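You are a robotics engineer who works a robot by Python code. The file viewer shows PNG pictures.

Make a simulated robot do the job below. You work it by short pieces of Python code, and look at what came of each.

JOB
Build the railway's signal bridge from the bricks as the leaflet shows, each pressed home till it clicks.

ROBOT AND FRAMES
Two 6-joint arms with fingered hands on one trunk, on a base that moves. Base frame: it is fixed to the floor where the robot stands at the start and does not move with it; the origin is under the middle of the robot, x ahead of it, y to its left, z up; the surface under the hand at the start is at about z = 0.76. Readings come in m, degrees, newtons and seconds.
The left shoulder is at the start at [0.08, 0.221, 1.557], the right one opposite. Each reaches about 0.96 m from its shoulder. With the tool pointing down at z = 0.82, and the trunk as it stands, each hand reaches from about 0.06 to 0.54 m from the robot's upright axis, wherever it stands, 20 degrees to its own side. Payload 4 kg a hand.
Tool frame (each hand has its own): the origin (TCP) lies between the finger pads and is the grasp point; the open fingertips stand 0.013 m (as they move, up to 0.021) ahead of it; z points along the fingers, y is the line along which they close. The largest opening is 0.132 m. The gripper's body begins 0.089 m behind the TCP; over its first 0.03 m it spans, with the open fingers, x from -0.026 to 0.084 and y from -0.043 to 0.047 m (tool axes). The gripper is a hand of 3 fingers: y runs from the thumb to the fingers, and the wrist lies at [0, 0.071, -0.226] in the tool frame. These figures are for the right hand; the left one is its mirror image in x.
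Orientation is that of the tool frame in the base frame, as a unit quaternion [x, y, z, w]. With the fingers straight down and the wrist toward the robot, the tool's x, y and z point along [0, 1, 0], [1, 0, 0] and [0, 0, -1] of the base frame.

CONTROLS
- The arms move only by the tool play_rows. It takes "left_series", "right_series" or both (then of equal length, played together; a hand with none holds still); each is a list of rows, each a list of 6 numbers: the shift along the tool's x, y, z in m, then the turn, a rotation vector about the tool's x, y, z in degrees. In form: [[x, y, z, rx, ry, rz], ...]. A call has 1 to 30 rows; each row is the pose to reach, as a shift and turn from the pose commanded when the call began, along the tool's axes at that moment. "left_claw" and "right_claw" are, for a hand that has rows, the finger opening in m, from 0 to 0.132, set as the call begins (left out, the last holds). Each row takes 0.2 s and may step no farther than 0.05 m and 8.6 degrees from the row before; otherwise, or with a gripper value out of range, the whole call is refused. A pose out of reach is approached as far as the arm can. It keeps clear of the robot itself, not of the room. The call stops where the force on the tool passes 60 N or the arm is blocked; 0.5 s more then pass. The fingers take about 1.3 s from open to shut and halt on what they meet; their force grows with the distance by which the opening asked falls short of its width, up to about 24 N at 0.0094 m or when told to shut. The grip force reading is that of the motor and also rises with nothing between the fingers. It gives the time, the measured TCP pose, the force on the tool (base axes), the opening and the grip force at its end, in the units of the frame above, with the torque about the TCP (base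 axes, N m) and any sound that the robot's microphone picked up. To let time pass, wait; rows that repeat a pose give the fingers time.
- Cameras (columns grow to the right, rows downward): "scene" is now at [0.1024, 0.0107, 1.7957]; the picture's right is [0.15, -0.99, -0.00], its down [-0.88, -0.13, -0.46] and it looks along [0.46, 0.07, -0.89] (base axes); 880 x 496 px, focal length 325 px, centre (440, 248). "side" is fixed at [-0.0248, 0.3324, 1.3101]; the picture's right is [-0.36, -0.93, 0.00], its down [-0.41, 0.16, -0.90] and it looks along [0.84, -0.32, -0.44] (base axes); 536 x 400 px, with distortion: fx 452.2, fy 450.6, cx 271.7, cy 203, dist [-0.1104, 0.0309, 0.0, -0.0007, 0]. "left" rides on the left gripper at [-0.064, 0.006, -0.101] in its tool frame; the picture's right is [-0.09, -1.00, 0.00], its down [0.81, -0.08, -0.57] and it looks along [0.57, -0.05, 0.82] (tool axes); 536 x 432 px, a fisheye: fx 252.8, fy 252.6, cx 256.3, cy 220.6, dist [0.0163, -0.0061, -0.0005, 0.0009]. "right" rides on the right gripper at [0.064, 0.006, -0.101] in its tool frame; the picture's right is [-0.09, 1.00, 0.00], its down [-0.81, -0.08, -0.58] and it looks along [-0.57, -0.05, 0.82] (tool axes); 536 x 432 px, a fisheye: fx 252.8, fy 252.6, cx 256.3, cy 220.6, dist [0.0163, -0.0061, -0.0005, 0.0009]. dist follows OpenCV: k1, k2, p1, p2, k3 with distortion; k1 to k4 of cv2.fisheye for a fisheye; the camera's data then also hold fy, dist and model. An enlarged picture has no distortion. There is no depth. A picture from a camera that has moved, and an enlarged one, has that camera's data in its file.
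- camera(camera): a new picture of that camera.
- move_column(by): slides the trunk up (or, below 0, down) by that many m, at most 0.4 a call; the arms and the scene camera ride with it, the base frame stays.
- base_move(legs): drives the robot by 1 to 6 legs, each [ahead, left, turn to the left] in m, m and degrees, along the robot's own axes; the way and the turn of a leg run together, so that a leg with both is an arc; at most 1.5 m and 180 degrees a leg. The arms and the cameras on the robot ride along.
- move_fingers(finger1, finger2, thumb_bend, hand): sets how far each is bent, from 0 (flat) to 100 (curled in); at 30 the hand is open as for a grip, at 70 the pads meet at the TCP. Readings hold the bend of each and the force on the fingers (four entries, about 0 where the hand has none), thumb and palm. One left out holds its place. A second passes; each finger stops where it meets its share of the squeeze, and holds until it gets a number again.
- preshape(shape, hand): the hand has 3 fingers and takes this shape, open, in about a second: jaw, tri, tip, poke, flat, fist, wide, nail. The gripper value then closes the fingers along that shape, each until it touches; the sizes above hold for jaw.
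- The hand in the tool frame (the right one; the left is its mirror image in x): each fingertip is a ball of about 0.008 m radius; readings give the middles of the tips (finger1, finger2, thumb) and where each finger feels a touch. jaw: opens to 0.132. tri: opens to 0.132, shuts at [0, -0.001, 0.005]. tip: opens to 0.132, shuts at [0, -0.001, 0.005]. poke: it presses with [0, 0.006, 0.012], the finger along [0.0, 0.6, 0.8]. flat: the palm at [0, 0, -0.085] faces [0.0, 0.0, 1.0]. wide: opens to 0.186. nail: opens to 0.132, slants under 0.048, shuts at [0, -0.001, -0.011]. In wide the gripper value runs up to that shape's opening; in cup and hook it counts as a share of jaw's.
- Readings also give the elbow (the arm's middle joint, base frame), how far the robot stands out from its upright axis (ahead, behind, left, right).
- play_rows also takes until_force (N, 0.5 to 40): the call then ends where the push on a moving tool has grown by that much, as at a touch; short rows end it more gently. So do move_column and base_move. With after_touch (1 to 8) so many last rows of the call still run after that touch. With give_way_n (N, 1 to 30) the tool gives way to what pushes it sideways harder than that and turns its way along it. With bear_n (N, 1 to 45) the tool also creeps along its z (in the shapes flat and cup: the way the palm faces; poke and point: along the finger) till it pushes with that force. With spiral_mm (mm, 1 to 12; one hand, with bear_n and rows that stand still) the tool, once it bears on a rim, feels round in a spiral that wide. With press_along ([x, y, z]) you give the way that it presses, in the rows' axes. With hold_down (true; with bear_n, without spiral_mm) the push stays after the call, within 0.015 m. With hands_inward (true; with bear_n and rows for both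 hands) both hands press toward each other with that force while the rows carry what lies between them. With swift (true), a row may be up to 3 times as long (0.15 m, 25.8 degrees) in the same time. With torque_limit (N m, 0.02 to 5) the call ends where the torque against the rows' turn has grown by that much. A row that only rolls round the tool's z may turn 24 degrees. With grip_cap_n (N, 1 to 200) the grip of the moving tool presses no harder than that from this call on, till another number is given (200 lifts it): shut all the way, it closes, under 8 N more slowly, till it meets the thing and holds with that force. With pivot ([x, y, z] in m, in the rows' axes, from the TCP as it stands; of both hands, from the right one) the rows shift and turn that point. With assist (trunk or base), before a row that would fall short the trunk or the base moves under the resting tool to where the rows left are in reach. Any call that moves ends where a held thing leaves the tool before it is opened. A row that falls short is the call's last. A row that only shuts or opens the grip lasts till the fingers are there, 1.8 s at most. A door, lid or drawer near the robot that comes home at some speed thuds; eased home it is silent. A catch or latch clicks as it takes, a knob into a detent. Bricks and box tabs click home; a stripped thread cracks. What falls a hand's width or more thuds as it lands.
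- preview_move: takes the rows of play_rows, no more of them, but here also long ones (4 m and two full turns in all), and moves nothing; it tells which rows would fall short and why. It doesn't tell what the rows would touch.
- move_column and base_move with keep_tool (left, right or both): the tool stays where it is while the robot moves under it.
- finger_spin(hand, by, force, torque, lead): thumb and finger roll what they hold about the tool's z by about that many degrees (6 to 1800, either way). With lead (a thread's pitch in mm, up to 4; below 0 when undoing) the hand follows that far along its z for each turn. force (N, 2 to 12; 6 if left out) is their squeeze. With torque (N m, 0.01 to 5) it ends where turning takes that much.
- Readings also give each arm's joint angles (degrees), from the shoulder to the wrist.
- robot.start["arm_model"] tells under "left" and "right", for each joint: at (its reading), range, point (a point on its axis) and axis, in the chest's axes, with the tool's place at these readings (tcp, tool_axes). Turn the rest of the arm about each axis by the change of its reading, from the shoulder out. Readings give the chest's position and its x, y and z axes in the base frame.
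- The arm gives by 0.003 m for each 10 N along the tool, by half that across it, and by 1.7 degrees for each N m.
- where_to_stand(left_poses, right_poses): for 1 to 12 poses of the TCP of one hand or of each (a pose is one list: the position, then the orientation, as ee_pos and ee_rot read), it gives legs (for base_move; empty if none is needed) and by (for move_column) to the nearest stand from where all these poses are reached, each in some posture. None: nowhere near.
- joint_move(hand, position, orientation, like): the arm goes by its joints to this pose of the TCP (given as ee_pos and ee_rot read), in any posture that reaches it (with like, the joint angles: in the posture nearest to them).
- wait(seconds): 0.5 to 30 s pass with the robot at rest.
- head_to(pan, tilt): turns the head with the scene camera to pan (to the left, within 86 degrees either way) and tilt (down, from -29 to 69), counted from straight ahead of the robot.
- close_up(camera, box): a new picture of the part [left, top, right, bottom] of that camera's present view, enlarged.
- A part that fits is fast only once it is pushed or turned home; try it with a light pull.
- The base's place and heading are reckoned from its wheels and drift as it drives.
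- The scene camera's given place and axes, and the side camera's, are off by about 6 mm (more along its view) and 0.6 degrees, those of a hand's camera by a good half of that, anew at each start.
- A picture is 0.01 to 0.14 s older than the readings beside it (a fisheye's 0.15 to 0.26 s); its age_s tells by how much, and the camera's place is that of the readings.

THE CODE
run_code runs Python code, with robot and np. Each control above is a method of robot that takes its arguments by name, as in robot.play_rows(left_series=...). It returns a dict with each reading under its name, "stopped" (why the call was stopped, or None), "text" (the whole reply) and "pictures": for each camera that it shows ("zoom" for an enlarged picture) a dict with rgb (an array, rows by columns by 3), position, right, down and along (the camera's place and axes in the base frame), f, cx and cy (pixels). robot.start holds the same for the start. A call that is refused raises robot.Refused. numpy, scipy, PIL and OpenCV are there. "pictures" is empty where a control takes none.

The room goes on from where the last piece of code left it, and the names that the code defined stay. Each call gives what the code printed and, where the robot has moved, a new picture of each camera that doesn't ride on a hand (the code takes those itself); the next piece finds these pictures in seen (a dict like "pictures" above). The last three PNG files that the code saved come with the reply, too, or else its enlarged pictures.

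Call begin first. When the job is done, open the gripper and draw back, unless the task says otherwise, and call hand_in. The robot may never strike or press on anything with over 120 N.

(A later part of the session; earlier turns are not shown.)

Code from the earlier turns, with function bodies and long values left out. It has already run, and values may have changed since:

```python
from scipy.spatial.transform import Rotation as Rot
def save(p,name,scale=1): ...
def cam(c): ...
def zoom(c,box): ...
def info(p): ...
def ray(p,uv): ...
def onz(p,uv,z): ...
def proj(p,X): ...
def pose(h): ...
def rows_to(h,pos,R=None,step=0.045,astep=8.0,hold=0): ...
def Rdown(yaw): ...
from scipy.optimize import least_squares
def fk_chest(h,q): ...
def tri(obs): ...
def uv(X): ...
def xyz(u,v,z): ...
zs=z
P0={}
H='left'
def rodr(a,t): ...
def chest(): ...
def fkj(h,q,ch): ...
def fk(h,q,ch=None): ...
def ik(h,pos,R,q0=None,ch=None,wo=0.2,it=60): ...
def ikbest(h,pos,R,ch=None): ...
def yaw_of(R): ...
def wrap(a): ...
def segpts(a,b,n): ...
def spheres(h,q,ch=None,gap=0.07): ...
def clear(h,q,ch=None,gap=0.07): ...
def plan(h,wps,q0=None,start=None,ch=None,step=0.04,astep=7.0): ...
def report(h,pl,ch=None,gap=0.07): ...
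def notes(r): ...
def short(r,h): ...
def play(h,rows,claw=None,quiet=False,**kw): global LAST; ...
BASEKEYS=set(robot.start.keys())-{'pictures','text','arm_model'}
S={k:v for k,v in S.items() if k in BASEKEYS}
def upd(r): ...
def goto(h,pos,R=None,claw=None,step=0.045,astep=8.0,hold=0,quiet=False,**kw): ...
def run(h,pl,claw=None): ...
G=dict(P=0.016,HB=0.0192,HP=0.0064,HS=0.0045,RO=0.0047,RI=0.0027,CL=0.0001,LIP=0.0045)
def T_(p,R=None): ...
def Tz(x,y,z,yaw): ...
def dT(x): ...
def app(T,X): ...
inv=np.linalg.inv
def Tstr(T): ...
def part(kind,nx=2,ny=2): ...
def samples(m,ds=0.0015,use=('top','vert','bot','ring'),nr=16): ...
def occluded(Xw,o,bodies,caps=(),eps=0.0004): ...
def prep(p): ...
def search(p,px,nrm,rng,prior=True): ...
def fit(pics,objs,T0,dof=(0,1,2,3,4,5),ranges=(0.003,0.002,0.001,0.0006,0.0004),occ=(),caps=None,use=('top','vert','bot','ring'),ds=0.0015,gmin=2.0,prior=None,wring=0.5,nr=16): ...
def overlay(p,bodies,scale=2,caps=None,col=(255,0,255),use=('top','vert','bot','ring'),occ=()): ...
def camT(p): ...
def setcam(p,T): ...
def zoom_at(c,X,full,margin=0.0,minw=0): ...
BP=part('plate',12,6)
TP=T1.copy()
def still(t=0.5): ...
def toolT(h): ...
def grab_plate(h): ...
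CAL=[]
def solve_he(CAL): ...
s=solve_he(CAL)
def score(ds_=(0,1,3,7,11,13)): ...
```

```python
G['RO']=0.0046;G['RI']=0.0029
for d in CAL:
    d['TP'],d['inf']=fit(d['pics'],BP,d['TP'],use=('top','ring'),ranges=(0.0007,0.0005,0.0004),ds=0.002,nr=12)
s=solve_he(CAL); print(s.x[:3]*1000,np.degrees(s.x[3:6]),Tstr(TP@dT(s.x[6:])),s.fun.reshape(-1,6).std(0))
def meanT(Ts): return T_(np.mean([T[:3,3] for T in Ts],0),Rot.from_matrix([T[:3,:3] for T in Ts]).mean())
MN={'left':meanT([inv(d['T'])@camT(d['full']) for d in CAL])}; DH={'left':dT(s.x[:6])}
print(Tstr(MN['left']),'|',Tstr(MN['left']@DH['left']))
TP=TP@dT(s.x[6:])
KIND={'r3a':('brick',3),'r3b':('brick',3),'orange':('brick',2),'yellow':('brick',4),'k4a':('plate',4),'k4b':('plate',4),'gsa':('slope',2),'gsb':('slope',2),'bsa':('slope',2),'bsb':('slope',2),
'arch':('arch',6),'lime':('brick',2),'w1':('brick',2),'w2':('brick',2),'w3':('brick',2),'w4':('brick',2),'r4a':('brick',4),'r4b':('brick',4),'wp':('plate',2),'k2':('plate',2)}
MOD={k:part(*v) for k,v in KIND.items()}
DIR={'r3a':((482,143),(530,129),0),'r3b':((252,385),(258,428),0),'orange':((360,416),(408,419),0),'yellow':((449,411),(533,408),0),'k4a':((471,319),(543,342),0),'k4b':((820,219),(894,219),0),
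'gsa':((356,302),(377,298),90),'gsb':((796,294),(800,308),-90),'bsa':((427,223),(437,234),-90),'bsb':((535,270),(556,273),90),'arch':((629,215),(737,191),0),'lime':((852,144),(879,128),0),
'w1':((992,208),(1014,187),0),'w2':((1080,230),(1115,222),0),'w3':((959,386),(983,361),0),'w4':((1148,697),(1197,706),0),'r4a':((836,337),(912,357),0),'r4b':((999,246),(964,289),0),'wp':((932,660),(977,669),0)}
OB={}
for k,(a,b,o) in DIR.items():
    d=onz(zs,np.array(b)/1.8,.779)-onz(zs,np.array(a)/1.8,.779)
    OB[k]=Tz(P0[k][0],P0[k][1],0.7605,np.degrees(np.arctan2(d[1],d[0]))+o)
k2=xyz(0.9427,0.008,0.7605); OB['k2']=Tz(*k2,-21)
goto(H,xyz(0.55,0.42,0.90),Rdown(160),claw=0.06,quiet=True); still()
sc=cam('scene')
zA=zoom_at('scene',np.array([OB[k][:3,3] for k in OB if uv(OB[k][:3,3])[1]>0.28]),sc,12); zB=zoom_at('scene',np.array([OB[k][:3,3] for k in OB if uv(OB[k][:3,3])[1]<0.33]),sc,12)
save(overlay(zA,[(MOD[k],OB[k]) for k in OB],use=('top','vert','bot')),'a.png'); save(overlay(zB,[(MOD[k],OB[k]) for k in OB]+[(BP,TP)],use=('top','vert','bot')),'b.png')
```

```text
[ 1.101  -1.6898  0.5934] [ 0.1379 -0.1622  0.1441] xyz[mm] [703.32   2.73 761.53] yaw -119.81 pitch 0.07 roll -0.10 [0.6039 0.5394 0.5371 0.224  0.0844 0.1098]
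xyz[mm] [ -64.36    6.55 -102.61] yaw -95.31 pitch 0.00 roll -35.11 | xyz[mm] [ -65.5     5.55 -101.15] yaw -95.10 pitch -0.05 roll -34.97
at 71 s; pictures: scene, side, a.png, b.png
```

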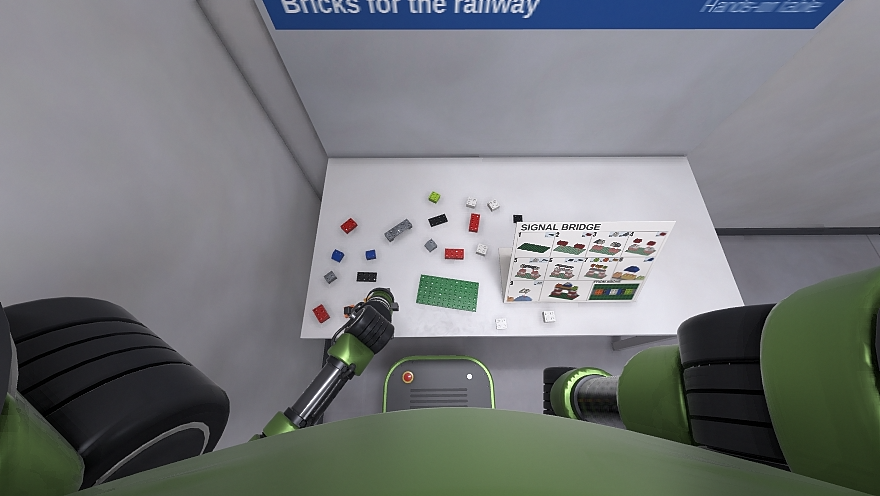

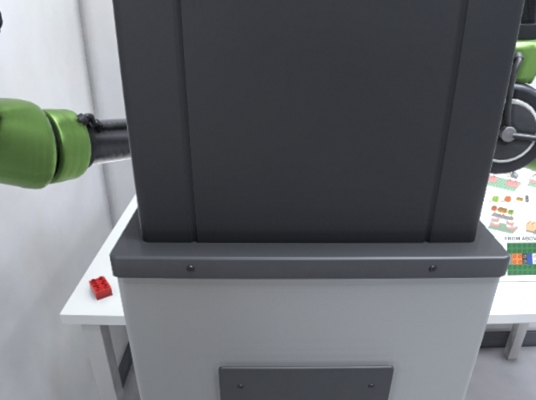

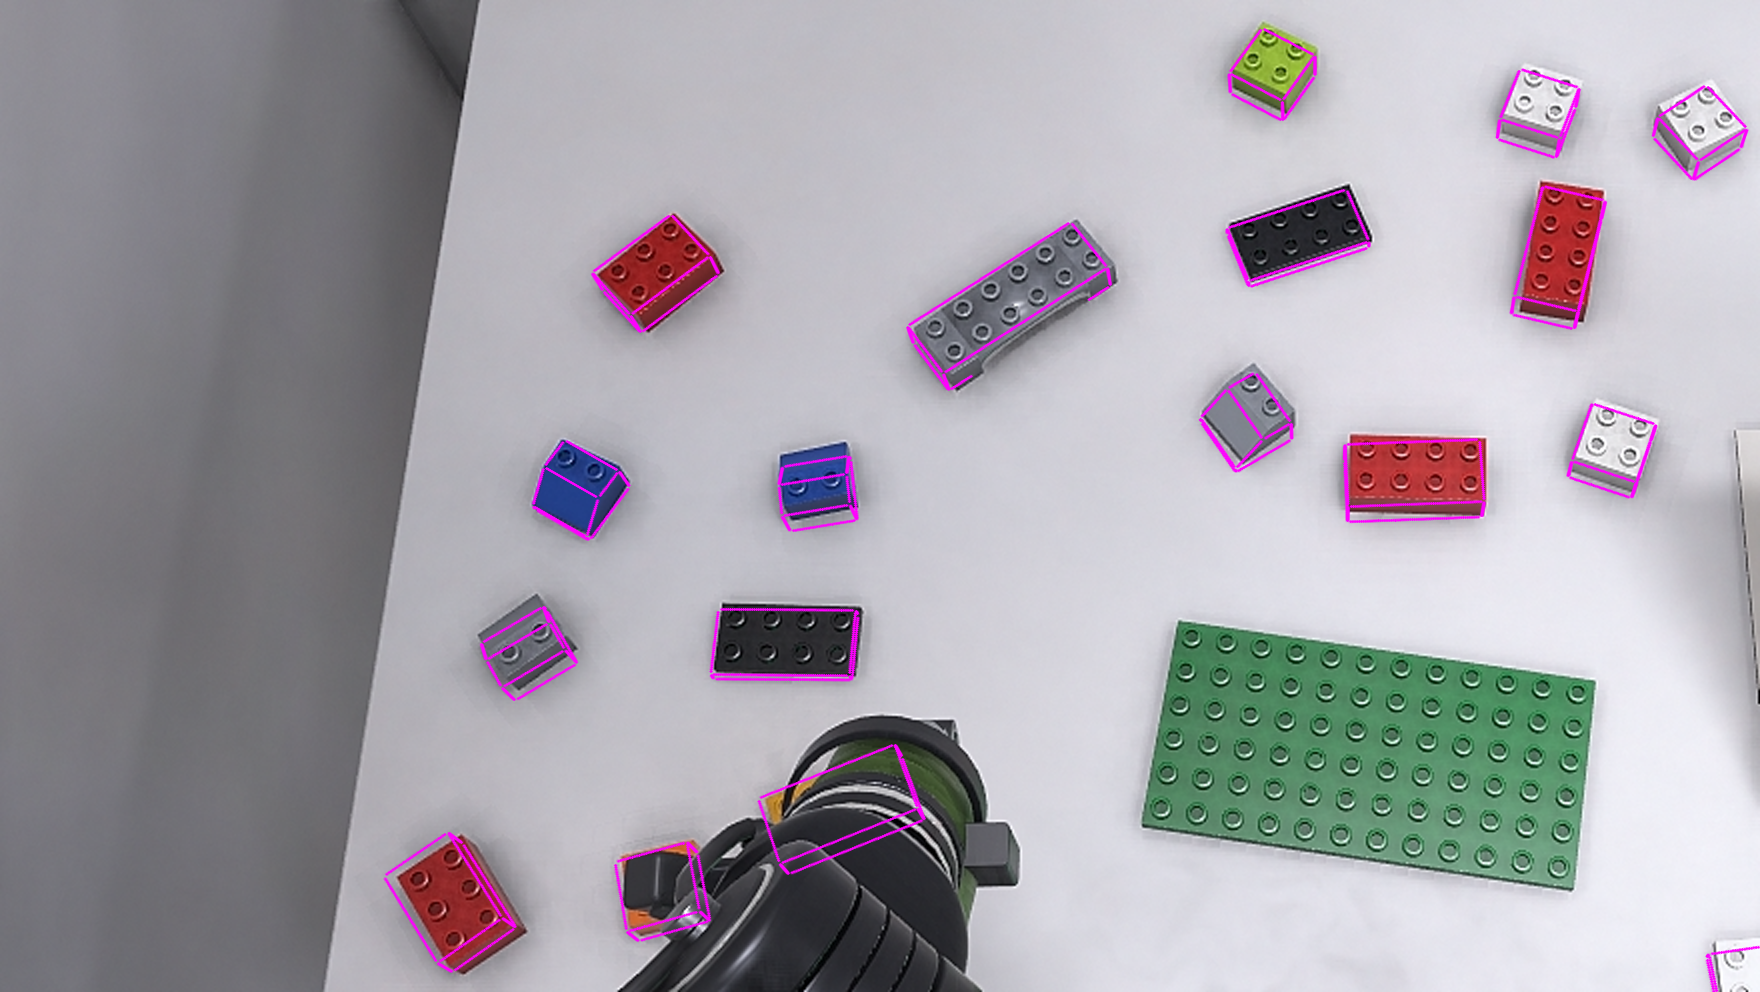

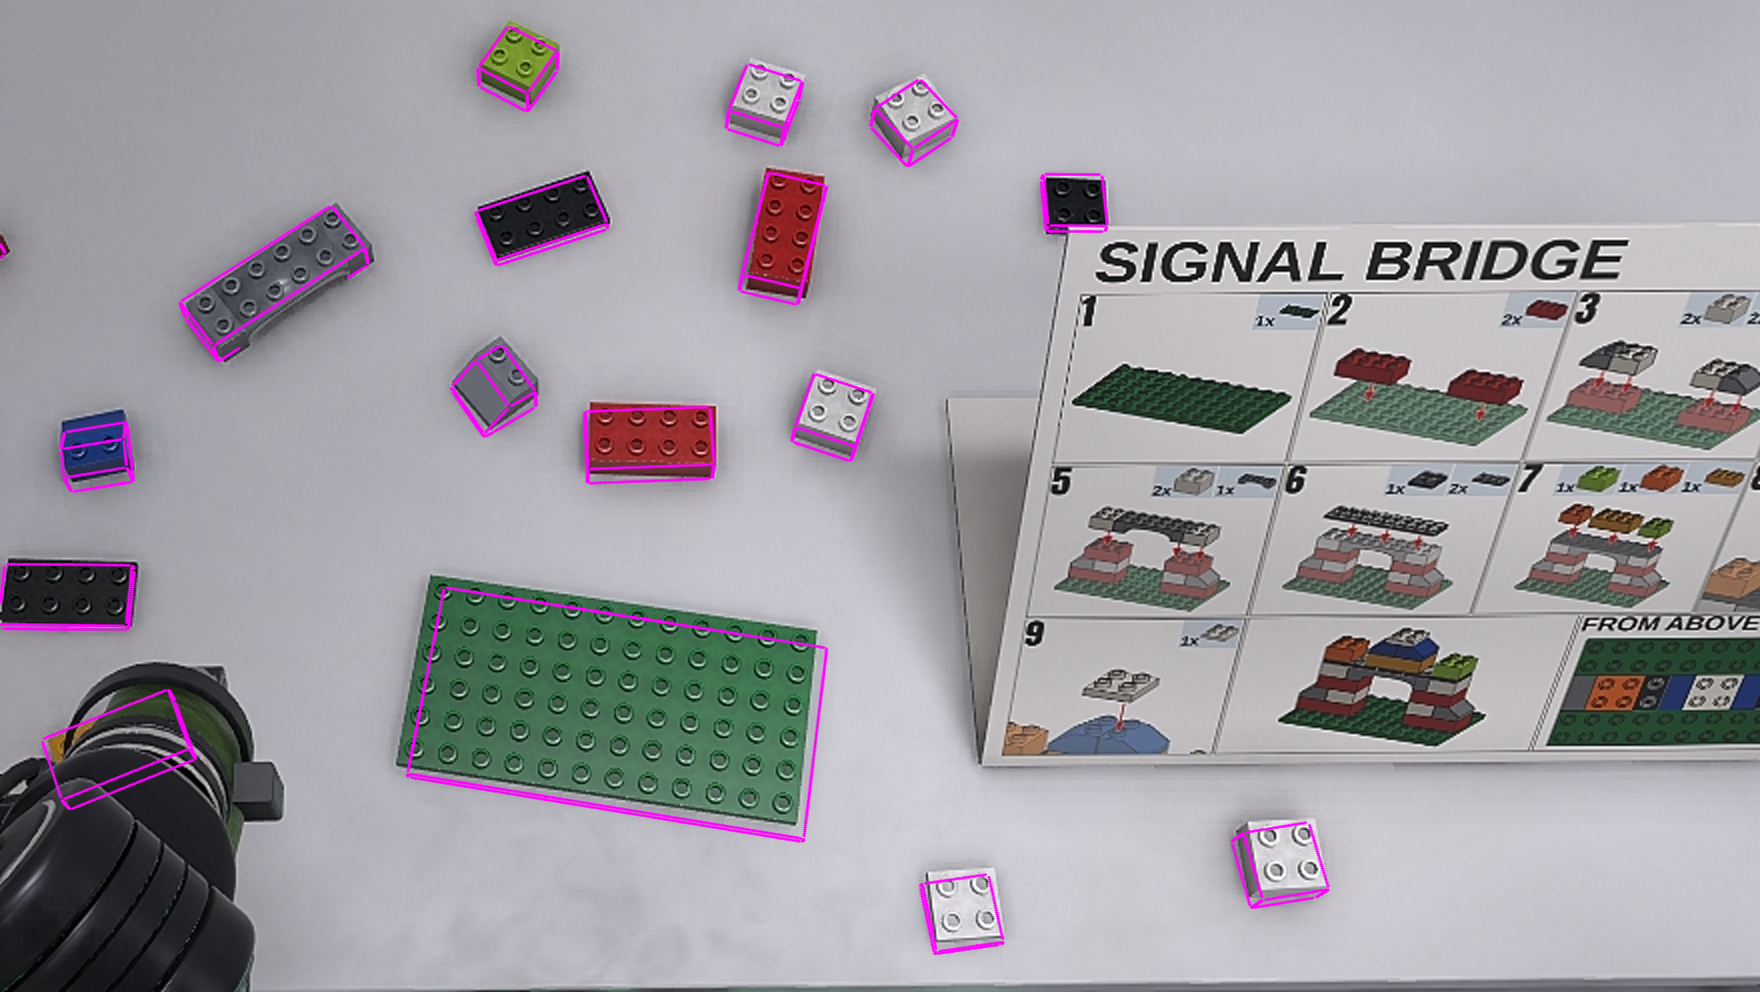

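```python
def yawT(T): return np.degrees(np.arctan2(T[1,0],T[0,0]))
Tps,inf=fit(zB,BP,Tz(*TP[:2,3],0.7605,yawT(TP))@dT(np.array([-0.005,0.007,0,0,0,0])),dof=(0,1,5),use=('top',),ranges=(0.006,0.004,0.002,0.001)); print(Tstr(Tps),inf['inl'])
corr=TP[:3,3]-Tps[:3,3]; corr[2]=0; print(corr,yawT(TP)-yawT(Tps))
for k in OB:
    z_=zA if uv(OB[k][:3,3])[1]>0.33 else zB
    if k in('yellow','orange'): z_=zs
    best=None
    for dx,dy in((0,0),(.003,0),(-.003,0),(0,.003),(0,-.003)):
        T,inf=fit(z_,MOD[k],T_([dx,dy,0])@OB[k],dof=(0,1,5),use=('top','vert','bot'),ranges=(0.004,0.003,0.002,0.001,0.001))
        if best is None or inf['inl']>best[1]: best=(T,inf['inl'])
    OB[k]=T_(corr)@best[0]; print(k,Tstr(OB[k]),best[1],'uv',uv(OB[k][:3,3])[:2])
def grasp_opts(k,h=None,zz=0.772,ch=None):
    h=h or H; T=OB[k]; n=4 if (KIND[k][1]==2 and KIND[k][0]!='slope') else 2
    for i in range(n):
        y=wrap(yawT(T)+90+i*360/n)
        for q in ikbest(h,[T[0,3],T[1,3],zz],Rdown(y),ch):
            cl=clear(h,q,ch,0.05); print('  ',k,'yaw %.0f'%y,np.round(q).astype(int).tolist(),'leaf',cl['leaf'],'wall',cl['wall'][0])
for dz in (0,-0.2):
  print('dz',dz); c,C=chest()
  for k in OB: grasp_opts(k,ch=(c+[0,0,dz],C))
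```

```text
xyz[mm] [709.36   4.69 760.5 ] yaw -118.97 pitch 0.00 roll 0.00 0.54
[-0.006 -0.002  0.   ] -0.8378696927911875
r3a xyz[mm] [1055.24  244.87  760.5 ] yaw -64.81 pitch 0.00 roll 0.00 0.66 uv [0.8974 0.6068]
r3b xyz[mm] [779.23 402.19 760.5 ] yaw -164.03 pitch 0.00 roll 0.00 0.9 uv [0.5833 0.6547]
orange xyz[mm] [753.66 319.95 760.5 ] yaw -97.23 pitch 0.00 roll 0.00 0.69 uv [0.5889 0.5688]
yellow xyz[mm] [760.15 234.89 760.5 ] yaw -86.61 pitch 0.00 roll 0.00 0.45 uv [0.6255 0.4917]
k4a xyz[mm] [850.76 236.28 760.5 ] yaw -111.98 pitch 0.00 roll 0.00 0.48 uv [0.7096 0.5255]
k4b xyz[mm] [969.7  -59.98 760.5 ] yaw -89.71 pitch 0.00 roll 0.00 0.63 uv [0.9268 0.2915]
gsa xyz[mm] [891.67 349.95 760.5 ] yaw 19.03 pitch 0.00 roll 0.00 0.43 uv [0.707  0.6463]
gsb xyz[mm] [882.19  -1.15 760.5 ] yaw 108.02 pitch 0.00 roll 0.00 0.7 uv [0.824  0.3151]
bsa xyz[mm] [956.26 309.77 760.5 ] yaw 133.94 pitch 0.00 roll 0.00 0.69 uv [0.7817 0.6319]
bsb xyz[mm] [922.84 201.88 760.5 ] yaw -7.28 pitch 0.00 roll 0.00 0.5 uv [0.7892 0.5192]
arch xyz[mm] [976.85  86.06 760.5 ] yaw -72.20 pitch 0.00 roll 0.00 0.34 uv [0.8811 0.4304]
lime xyz[mm] [1061.31  -79.82  760.5 ] yaw -49.61 pitch 0.00 roll 0.00 0.69 uv [1.0194 0.3058]
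w1 xyz[mm] [ 991.84 -199.71  760.5 ] yaw -39.90 pitch 0.00 roll 0.00 0.58 uv [0.9975 0.169 ]
w2 xyz[mm] [ 953.75 -270.36  760.5 ] yaw -81.91 pitch 0.00 roll 0.00 0.88 uv [0.9873 0.0894]
w3 xyz[mm] [ 805.07 -159.75  760.5 ] yaw -40.91 pitch 0.00 roll 0.00 0.9 uv [0.8088 0.1394]
w4 xyz[mm] [ 520.62 -266.01  760.5 ] yaw -107.59 pitch 0.00 roll 0.00 0.77 uv [ 0.5814 -0.0618]
r4a xyz[mm] [823.97 -65.3  760.5 ] yaw -112.37 pitch 0.00 roll 0.00 0.55 uv [0.7926 0.2343]
r4b xyz[mm] [ 911.14 -176.64  760.5 ] yaw 149.52 pitch 0.00 roll 0.00 0.8 uv [0.9139 0.1616]
wp xyz[mm] [ 553.69 -118.25  760.5 ] yaw -106.31 pitch 0.00 roll 0.00 0.52 uv [0.5593 0.088 ]
k2 xyz[mm] [ 874.21 -331.96  760.5 ] yaw -24.30 pitch 0.00 roll 0.00 0.36 uv [0.9351 0.0034]
dz 0
   r3b yaw -74 [19, -5, 0, 69, -38, -81, -60] leaf (0.473, 'fore') wall 0.14
   r3b yaw 106 [47, -6, 0, 71, 40, -77, 66] leaf (0.529, 'wrist') wall 0.079
   orange yaw -7 [15, -1, 0, 64, -1, -104, -1] leaf (0.404, 'cam') wall 0.204
   orange yaw 83 [31, -10, 0, 74, 38, -81, 61] leaf (0.437, 'finger') wall 0.153
   orange yaw -97 [-1, -10, 0, 74, -39, -79, -63] leaf (0.384, 'fore') wall 0.226
   yellow yaw 3 [3, 3, 0, 60, 14, -101, 19] leaf (0.328, 'cam') wall 0.269
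   yellow yaw -177 [-11, -16, 0, 79, -39, -35, -118] leaf (0.361, 'wrist') wall 0.263
   k4a yaw -22 [3, 23, 0, 32, -3, -95, -3] leaf (0.352, 'cam') wall 0.265
   k4a yaw 158 [4, -5, 0, 69, 9, -25, 167] leaf (0.39, 'wrist') wall 0.23
   gsa yaw 109 [32, 8, 0, 54, 45, -64, 77] leaf (0.511, 'wrist') wall 0.09
   gsa yaw -71 [12, 17, 0, 41, -35, -81, -50] leaf (0.448, 'fore') wall 0.149
   bsa yaw -136 [9, 16, 0, 43, -49, -45, -93] leaf (0.426, 'fore') wall 0.163
   bsb yaw 83 [11, 23, 0, 32, 46, -63, 67] leaf (0.389, 'wrist') wall 0.202
   wp yaw 74 [-59, 13, 0, 47, 38, -28, 125] leaf (0.037, 'cam') wall 0.275
   wp yaw 164 [-72, 24, 0, 29, -50, -54, -74] leaf (0.024, 'finger') wall 0.275
dz -0.2
   r3a yaw 25 [14, 50, 0, 20, 20, -105, 31] leaf (0.46, 'upper') wall 0.132
   r3a yaw -155 [6, 20, 0, 73, -28, -63, -134] leaf (0.405, 'fore') wall 0.174
   r3b yaw -74 [19, -13, 0, 111, -40, -108, -82] leaf (0.467, 'fore') wall 0.14
   r3b yaw 106 [46, -14, 0, 113, 40, -103, 88] leaf (0.468, 'upper') wall 0.079
   orange yaw 83 [30, -18, 0, 116, 40, -107, 82] leaf (0.437, 'finger') wall 0.153
   orange yaw -97 [-1, -18, 0, 116, -40, -105, -84] leaf (0.384, 'fore') wall 0.226
   yellow yaw -177 [-11, -25, 0, 121, -24, -63, -141] leaf (0.361, 'wrist') wall 0.253
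   k4b yaw -180 [-25, 32, 0, 55, -32, -60, -125] leaf (0.14, 'fore') wall 0.275
   gsa yaw 109 [32, -1, 0, 100, 40, -92, 102] leaf (0.475, 'upper') wall 0.09
   gsb yaw -162 [-29, 16, 0, 79, -37, -80, -111] leaf (0.131, 'fore') wall 0.275
   gsb yaw 18 [-15, 28, 0, 60, 34, -111, 60] leaf (0.199, 'wrist') wall 0.275
   bsa yaw -136 [9, 5, 0, 93, -33, -75, -123] leaf (0.422, 'fore') wall 0.163
   bsb yaw 83 [11, 8, 0, 89, 40, -94, 96] leaf (0.389, 'wrist') wall 0.202
   bsb yaw -97 [-7, 13, 0, 83, -39, -107, -78] leaf (0.311, 'fore') wall 0.275
   arch yaw 18 [-3, 38, 0, 44, 27, -112, 45] leaf (0.324, 'wrist') wall 0.275
   arch yaw -162 [-14, 18, 0, 76, -33, -70, -123] leaf (0.249, 'fore') wall 0.275
   w3 yaw 49 [-32, 32, 0, 54, 40, -80, 96] leaf (0.048, 'wrist') wall 0.275
   w3 yaw 139 [-41, 22, 0, 69, -16, -55, -155] leaf (0.022, 'wrist') wall 0.275
   w3 yaw -131 [-45, 45, 0, 31, -36, -94, -62] leaf (-0.052, 'fore') wall 0.275
   w4 yaw 72 [-65, 27, 0, 63, 18, -53, 152] leaf (0.015, 'cam') wall 0.275
   w4 yaw 162 [-74, 37, 0, 45, -40, -76, -95] leaf (0.002, 'finger') wall 0.275
   r4a yaw 158 [-36, 12, 0, 84, -23, -63, -142] leaf (0.101, 'wrist') wall 0.275
   wp yaw -16 [-56, 18, 0, 76, 37, -112, 68] leaf (0.022, 'finger') wall 0.275
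   wp yaw 74 [-59, 3, 0, 96, 19, -63, 150] leaf (0.037, 'cam') wall 0.275
   wp yaw 164 [-72, 9, 0, 88, -38, -86, -106] leaf (0.024, 'finger') wall 0.275
at 71 s; pictures: none, as the robot has not moved
```

```python
def jpath(h,q1,n=None):
    q0=np.array(S[h+'_joint angles'],float); q1=np.array(q1,float); n=n or int(np.ceil(np.abs(q1-q0).max()/4))
    off=pose(h)[0]-fk(h,q0)[0]; out=[]
    for i in range(1,n+1):
        q=q0+(q1-q0)*i/n; p,R,_=fk(h,q); out.append((p+off,R,q,0))
    return out
pl=jpath('right',[98,10,0,115,40,-103,84]); report('right',pl,gap=0.13); print(pl[-1][0],uv(pl[-1][0]))
run('right',pl); print(S['stands out'])
goto(H,xyz(0.66,0.36,0.99),Rdown(158),quiet=True)
r=upd(robot.move_column(by=-0.12)); notes(r); print(r['chest position'],r['left_ee_pos'],r['right_ee_pos'],r['stopped'])
def fix(p,h):  # picture with corrected camera pose (base frame)
    return setcam(p,camT(p)@DH[h])
def tool_est(h,p):
    return meanT([toolT(h),camT(p)@inv(MN[h])])
k='r4a'; pl=plan(H,[(np.r_[OB[k][:2,3],0.82],wrap(yawT(OB[k])-90-yaw_of(pose(H)[1])))]); report(H,pl)
run(H,pl); still()
full=fix(cam(H),H); z=fix(zoom_at(H,app(OB[k],MOD[k]['V']),full,20),H)
T,inf=fit(z,MOD[k],OB[k],dof=(0,1,5),use=('top',),ranges=(0.006,0.004,0.002,0.001))
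T,inf=fit(z,MOD[k],T,ranges=(0.001,0.001,0.0006,0.0004,0.0004),use=('top','ring')); print(Tstr(T),inf['inl'],inf['rms'],inf['sd'])
save(overlay(z,[(MOD[k],T)]),'a.png'); save(full,'b.png',1.5)
```

```text
plan n=4 tilt 29 dqmax 4 end err 0.0000 q [98, 10, 0, 115, 40, -103, 84] {'leaf': (0.268, 'finger'), 'wall': (0.717, 'upper'), 'back': (0.736, 'finger'), 'struct': (0.44, 'upper'), 'table': (0.221, 'finger')}
[ 0.1754 -0.5423  1.154 ] [ 0.3581 -0.4435  1.154 ]
right t=74.0 pos [ 0.1745 -0.543   1.1509] yaw 163.03 F [-0.1, -0.5, 0.7] gap 0.1319 grip 0.0 stopped: None
[0.353, 0.29, 0.389, 0.754]
[0.3533, 0.1634, 1.438] [0.7472, 0.0997, 0.8727] [0.1738, -0.5438, 1.0316] None
plan n=5 tilt 0 dqmax 9 end err 0.0000 q [-36, 13, 0, 78, -25, -58, -139] {'leaf': (0.101, 'wrist'), 'wall': (0.261, 'upper'), 'back': (0.341, 'finger'), 'struct': (0.057, 'finger'), 'table': (0.045, 'finger')}
left t=78.9 pos [ 0.8246 -0.0672  0.8151] yaw 157.57 F [-0.4, -0.7, -0.1] gap 0.0597 grip 0.1 stopped: None
xyz[mm] [818.31 -65.27 760.19] yaw -112.91 pitch -0.64 roll -0.38 0.94 0.088 [0.0002 0.0001 0.0002 0.0072 0.0044 0.0016]
at 79 s; pictures: scene, side, a.png, b.png
```

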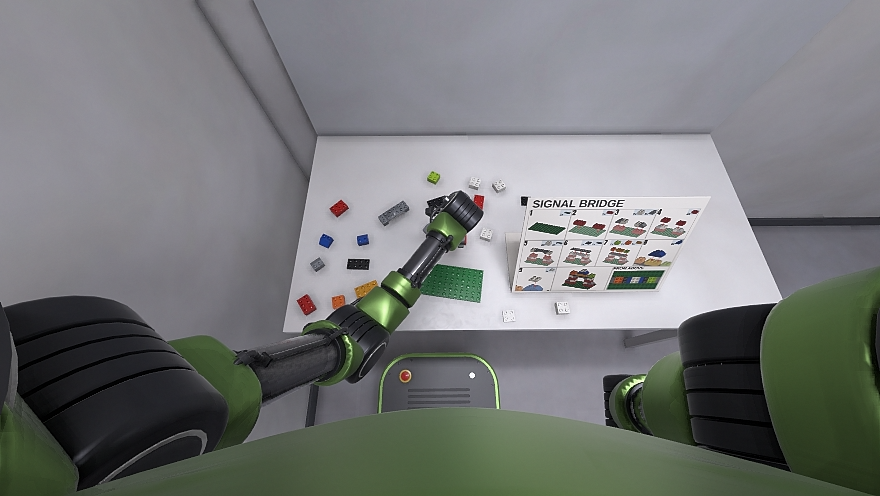

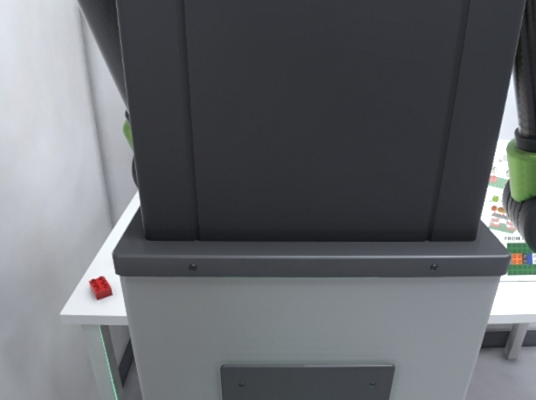

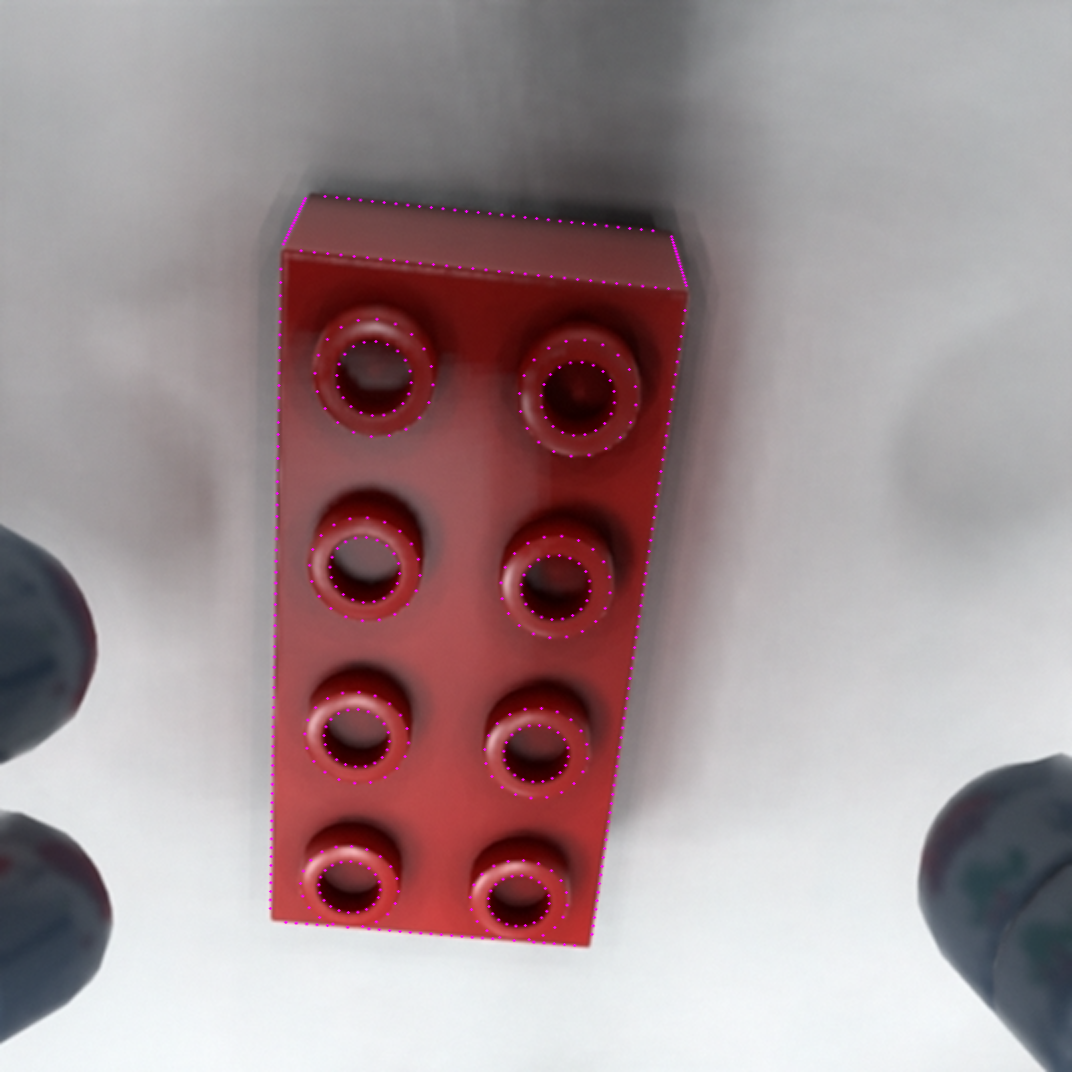

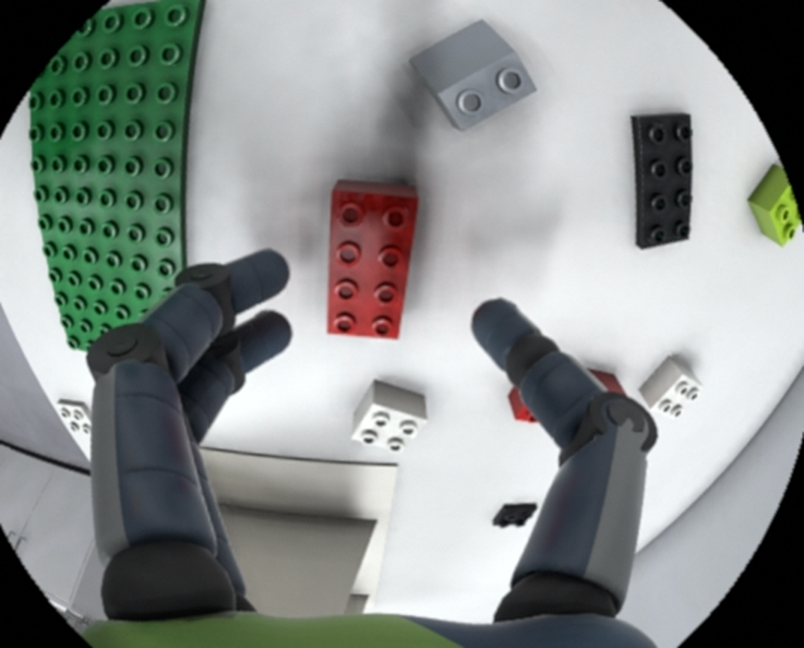

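```python
OB[k]=Tz(T[0,3],T[1,3],T[2,3],yawT(T))
for g in (0.06,0.046,0.032,0.02,0.05):
    r=play(H,[[0]*6]*3,claw=g,quiet=True); print(g,r['left_finger_gap'],r['left_fingertips'],r['left_bend'],r['left_ee_pos'])
```

```text
>> left_mean force: [0.1, 0.26, 0.1]
   >> right_mean force: [-0.11, 0.4, 0.07]
0.06 0.0597 [[-0.012, 0.038, 0.0052], [0.0127, 0.0376, 0.005], [0.0003, -0.0387, 0.0042]] [52.0, 52.0, 52.0] [0.8231, -0.0673, 0.813]
   >> left_mean force: [-0.19, -0.16, 0.1]
   >> right_mean force: [-0.06, 0.2, -0.09]
0.046 0.0458 [[-0.0116, 0.0312, 0.0052], [0.0114, 0.0313, 0.006], [0.0013, -0.0326, 0.0041]] [56.0, 56.0, 56.0] [0.823, -0.0672, 0.8131]
   >> left_mean force: [-0.06, -0.3, 0.21]
   >> right_mean force: [-0.01, -0.01, -0.08]
0.032 0.0324 [[-0.0115, 0.0231, 0.0049], [0.0111, 0.023, 0.0053], [0.0001, -0.0252, 0.005]] [61.0, 61.0, 60.0] [0.823, -0.0672, 0.8131]
   >> left_mean force: [0.0, -0.37, 0.1]
   >> right_mean force: [0.2, -0.08, 0.27]
0.02 0.0203 [[-0.0119, 0.0182, 0.0056], [0.0121, 0.0179, 0.0056], [0.0001, -0.0201, 0.004]] [64.0, 64.0, 63.0] [0.823, -0.0672, 0.8131]
   >> left_mean force: [-0.15, -0.18, 0.17]
   >> right_mean force: [-0.27, -0.12, -0.13]
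0.05 0.0499 [[-0.0127, 0.0329, 0.0053], [0.0121, 0.0332, 0.0058], [-0.0001, -0.0338, 0.0046]] [55.0, 55.0, 55.0] [0.823, -0.0672, 0.8131]
at 85 s; pictures: scene, side
```

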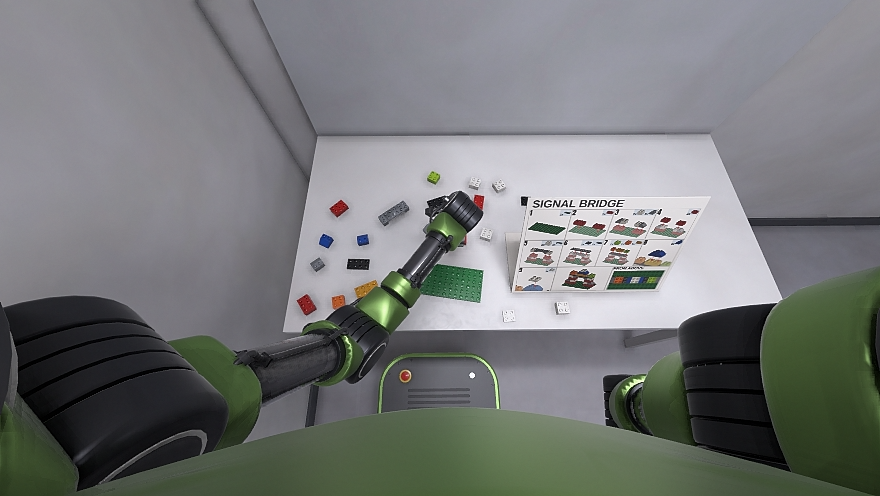

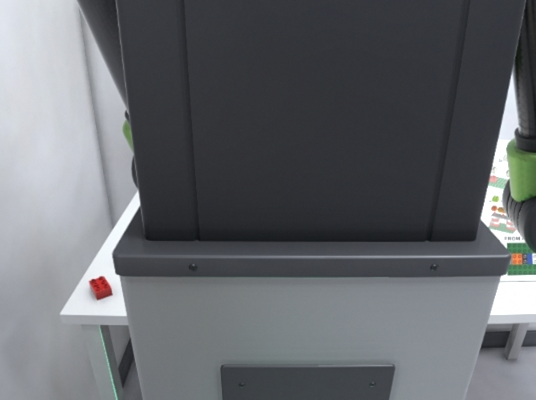

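```python
def notes(r):
    for l in r['text'].split('\n'):
        k=l.split(':')[0]
        if k in BASEKEYS or 'joints allow' in l or 'mean force' in l: continue
        print('   >>',l)
def fcaps(h,Tt):
    out=[]
    for t in S[h+'_fingertips']:
        t=np.array(t); s=np.sign(t[1]) if abs(t[1])>1e-4 else 1
        for a,r in((0,0.0097),(0.007,0.0105),(0.014,0.011),(0.021,0.012),(0.028,0.013),(0.036,0.014)):
            out.append((app(Tt,(t+a*np.array([0,s*0.72,-0.69]))[None])[0],r))
    return out
def shot(h,X=None,full=None,margin=12,minw=0):
    """corrected picture in the base frame; p['tool'] is the tool pose that belongs to it"""
    raw=cam(h) if X is None else zoom_at(h,X,full,margin,minw)
    p=fix(raw,h); p['tool']=camT(raw)@inv(MN[h]); p['caps']=fcaps(h,p['tool']); return p
def bbox(m,T): return app(T,np.r_[m['V'],m['V']+[0,0,G['HS']]])
def locate(k,h=None,coarse=0.006,show='a.png',T0=None):
    h=h or H; m=MOD[k]; T0=OB[k] if T0 is None else T0
    full=shot(h); z=shot(h,bbox(m,T0),full,10+coarse*1500)
    best=None
    starts=[(0,0,0)] if coarse<0.004 else [(0,0,0),(.004,0,0),(-.004,0,0),(0,.004,0),(0,-.004,0),(0,0,6),(0,0,-6)]
    for dx,dy,da in starts:
        T,inf=fit(z,m,T0@Tz(dx,dy,0,da),dof=(0,1,5),use=('top','vert','bot','ring') if coarse<0.002 else ('top','vert','bot'),ranges=(coarse,coarse*0.7,min(coarse,0.002),0.001))
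        T,inf=fit(z,m,T,dof=(0,1,2,5),ranges=(0.0012,0.001,0.0006,0.0004,0.0004),use=('top','vert','ring'))
        if best is None or inf['inl']>best[1]['inl']: best=(T,inf)
    T,inf=best; OB[k]=T; Bt=inv(z['tool'])@T
    print('locate',k,Tstr(T),'inl',inf['inl'],'rms',inf['rms'],'| in tool',Tstr(Bt))
    if show: save(overlay(z,[(m,T)],1.5),show)
    return T,z,inf
def move_rel(h,Tnow,Tgoal,claw=None,step=0.02,astep=6,hold=1,quiet=True,**kw):
    D=inv(Tnow)@Tgoal; d=D[:3,3]; rv=Rot.from_matrix(D[:3,:3]).as_rotvec(degrees=True)
    n=int(max(1,np.ceil(np.linalg.norm(d)/step),np.ceil(np.linalg.norm(rv)/astep)))
    rows=[np.r_[d,rv]*i/n for i in range(1,n+1)]; rows+=[rows[-1]]*hold
    return play(h,rows,claw,quiet,**kw)
def grasp_goal(k,Tt,hz,dx=0.0):
    T=OB[k]; y=yaw_of(Rot.from_matrix(Tt[:3,:3])); per=90 if (KIND[k][1]==2 and KIND[k][0]!='slope') else 180
    y1=y+((yawT(T)+90-y+per/2)%per-per/2); c=app(T,np.array([[dx,0,0.]]))[0]
    R=Rdown(y1); return T_(c+[0,0,hz]+R.apply([0,0.0005,0]),R)
T,z,inf=locate(k,coarse=0.003)
move_rel(H,z['tool'],grasp_goal(k,z['tool'],0.0195+0.012)); still()
T,z,inf=locate(k,coarse=0.002)
move_rel(H,z['tool'],grasp_goal(k,z['tool'],0.0195),until_force=4); still()
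T,z,inf=locate(k,coarse=0.002,show='b.png')
```

```text
locate r4a xyz[mm] [818.82 -65.23 760.89] yaw -112.94 pitch 0.00 roll 0.00 inl 0.94 rms 0.104 | in tool xyz[mm] [ 1.14  5.62 53.17] yaw 0.64 pitch -0.24 roll -179.79
locate r4a xyz[mm] [819.58 -66.01 761.22] yaw -113.05 pitch 0.00 roll 0.00 inl 0.95 rms 0.096 | in tool xyz[mm] [ 0.37 -0.13 34.31] yaw -0.30 pitch -0.10 roll 179.78
locate r4a xyz[mm] [820.07 -66.05 761.48] yaw -112.97 pitch 0.00 roll 0.00 inl 0.96 rms 0.096 | in tool xyz[mm] [ 1.   -0.73 19.91] yaw 0.22 pitch 0.01 roll 179.89
at 88 s; pictures: scene, side, a.png, b.png
```

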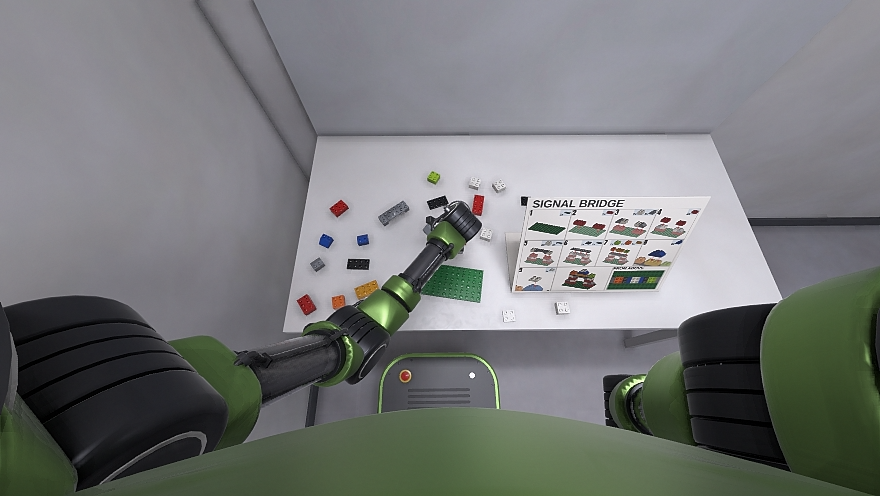

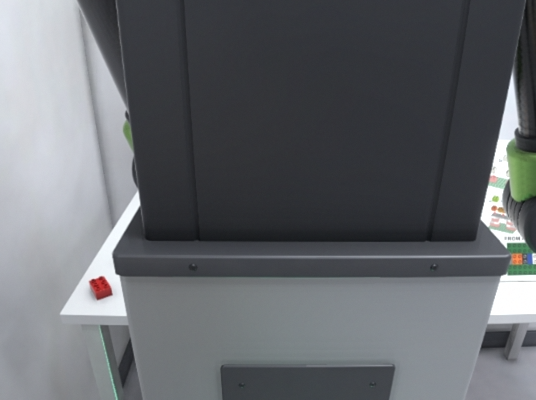

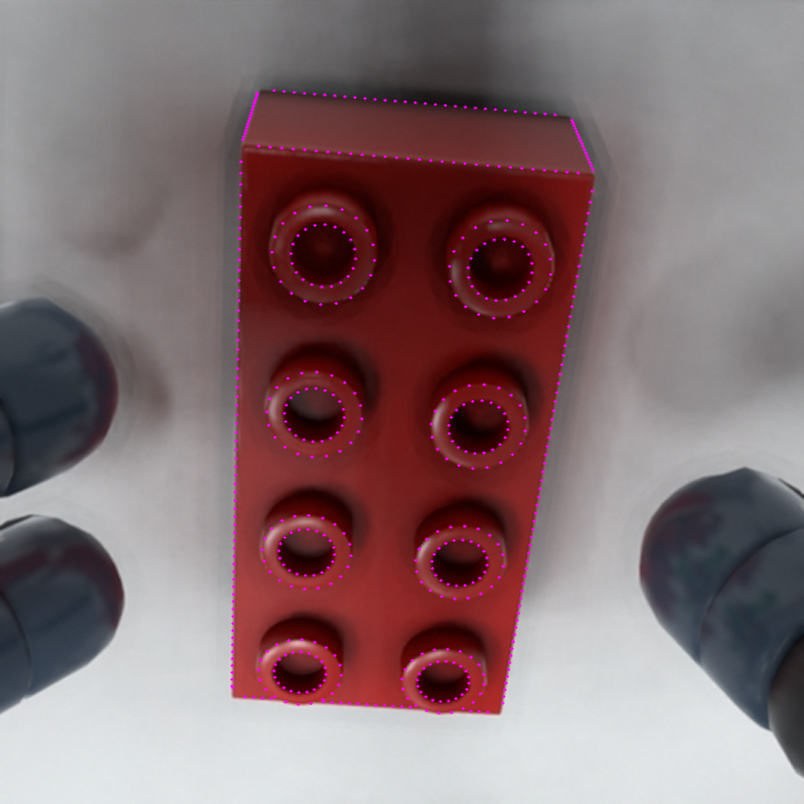

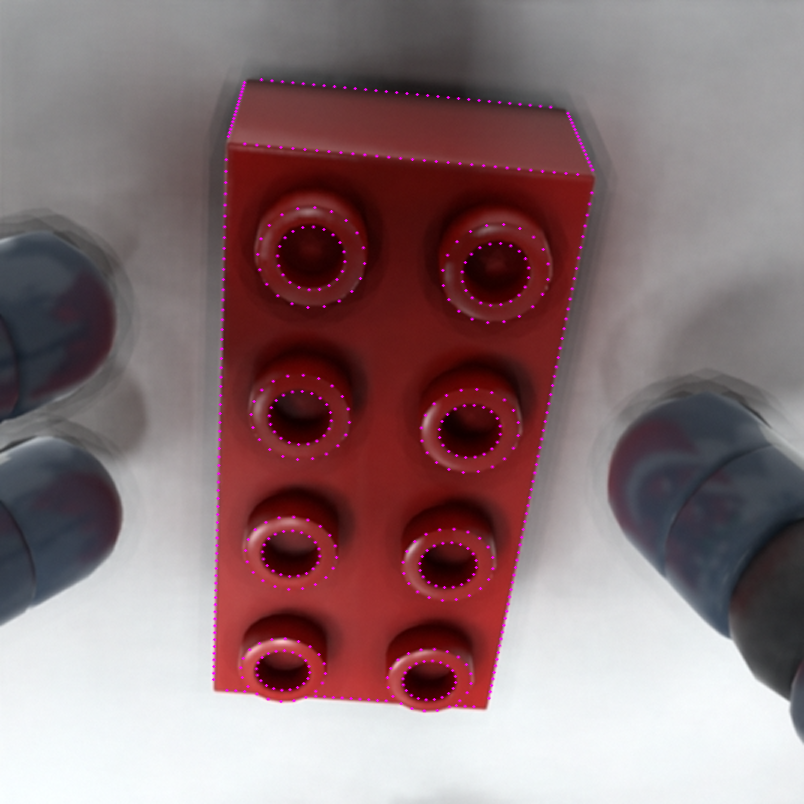

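```python
Bt=inv(z['tool'])@T
r=play(H,[[0]*6]*4,claw=0.0); print(r['left_fingertips'],r['left_finger forces'])
def inhand(k,B0,h=None,show='a.png',rng=0.003):
    h=h or H; m=MOD[k]; full=shot(h); z=shot(h,bbox(m,full['tool']@B0),full,14)
    T0=z['tool']@B0
    T,inf=fit(z,m,T0,dof=(0,1,2,5),ranges=(rng,rng*0.7,0.001),use=('top','vert','bot'),prior=[0.003,0.003,0.002,1,1,0.1])
    T,inf=fit(z,m,T,ranges=(0.0012,0.001,0.0006,0.0004,0.0004,0.0003),ds=0.001,nr=24)
    B=inv(z['tool'])@T
    print('in hand',Tstr(B),'inl',inf['inl'],'rms',inf['rms'],'sd',np.round(np.r_[inf['sd'][:3]*1000,np.degrees(inf['sd'][3:])],2))
    if show: save(overlay(z,[(m,T)],1.5),show)
    return B,inf
Bt,_=inhand(k,Bt,show='a.png')
r=play(H,[[0,0,-0.005,0,0,0],[0,0,-0.02,0,0,0],[0,0,-0.045,0,0,0]]); still()
Bt,_=inhand(k,Bt,show='b.png')
```

```text
left t=90.0 pos [ 0.818  -0.0651  0.7809] yaw 157.16 F [-0.1, 0.0, 0.0] gap 0.0291 grip 23.8 stopped: None
   >> left_touch: [[-0.0114, 0.016, 0.0052], [0.0128, 0.0164, 0.0053], [0.0, -0.0164, 0.003]]
[[-0.0118, 0.0211, 0.0048], [0.0112, 0.0215, 0.0054], [0.0002, -0.0217, 0.0027]] [11.2, 11.1, 0.0, 0.1, 22.4, 0.0]
in hand xyz[mm] [ 1.3  -0.27 18.84] yaw 0.32 pitch 0.49 roll -178.06 inl 0.97 rms 0.083 sd [0.08 0.08 0.1  0.24 0.13 0.07]
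left t=91.2 pos [ 0.8169 -0.0655  0.829 ] yaw 157.16 F [-0.7, 0.0, 0.1] gap 0.0291 grip 23.6 stopped: None
   >> left_touch: [[-0.0129, 0.0154, 0.0047], [0.0115, 0.0165, 0.0049], [-0.0001, -0.0159, 0.0033]]
in hand xyz[mm] [ 1.26 -0.31 18.79] yaw 0.34 pitch 0.44 roll -178.00 inl 0.96 rms 0.088 sd [0.09 0.09 0.11 0.25 0.13 0.07]
at 92 s; pictures: scene, side, a.png, b.png
```

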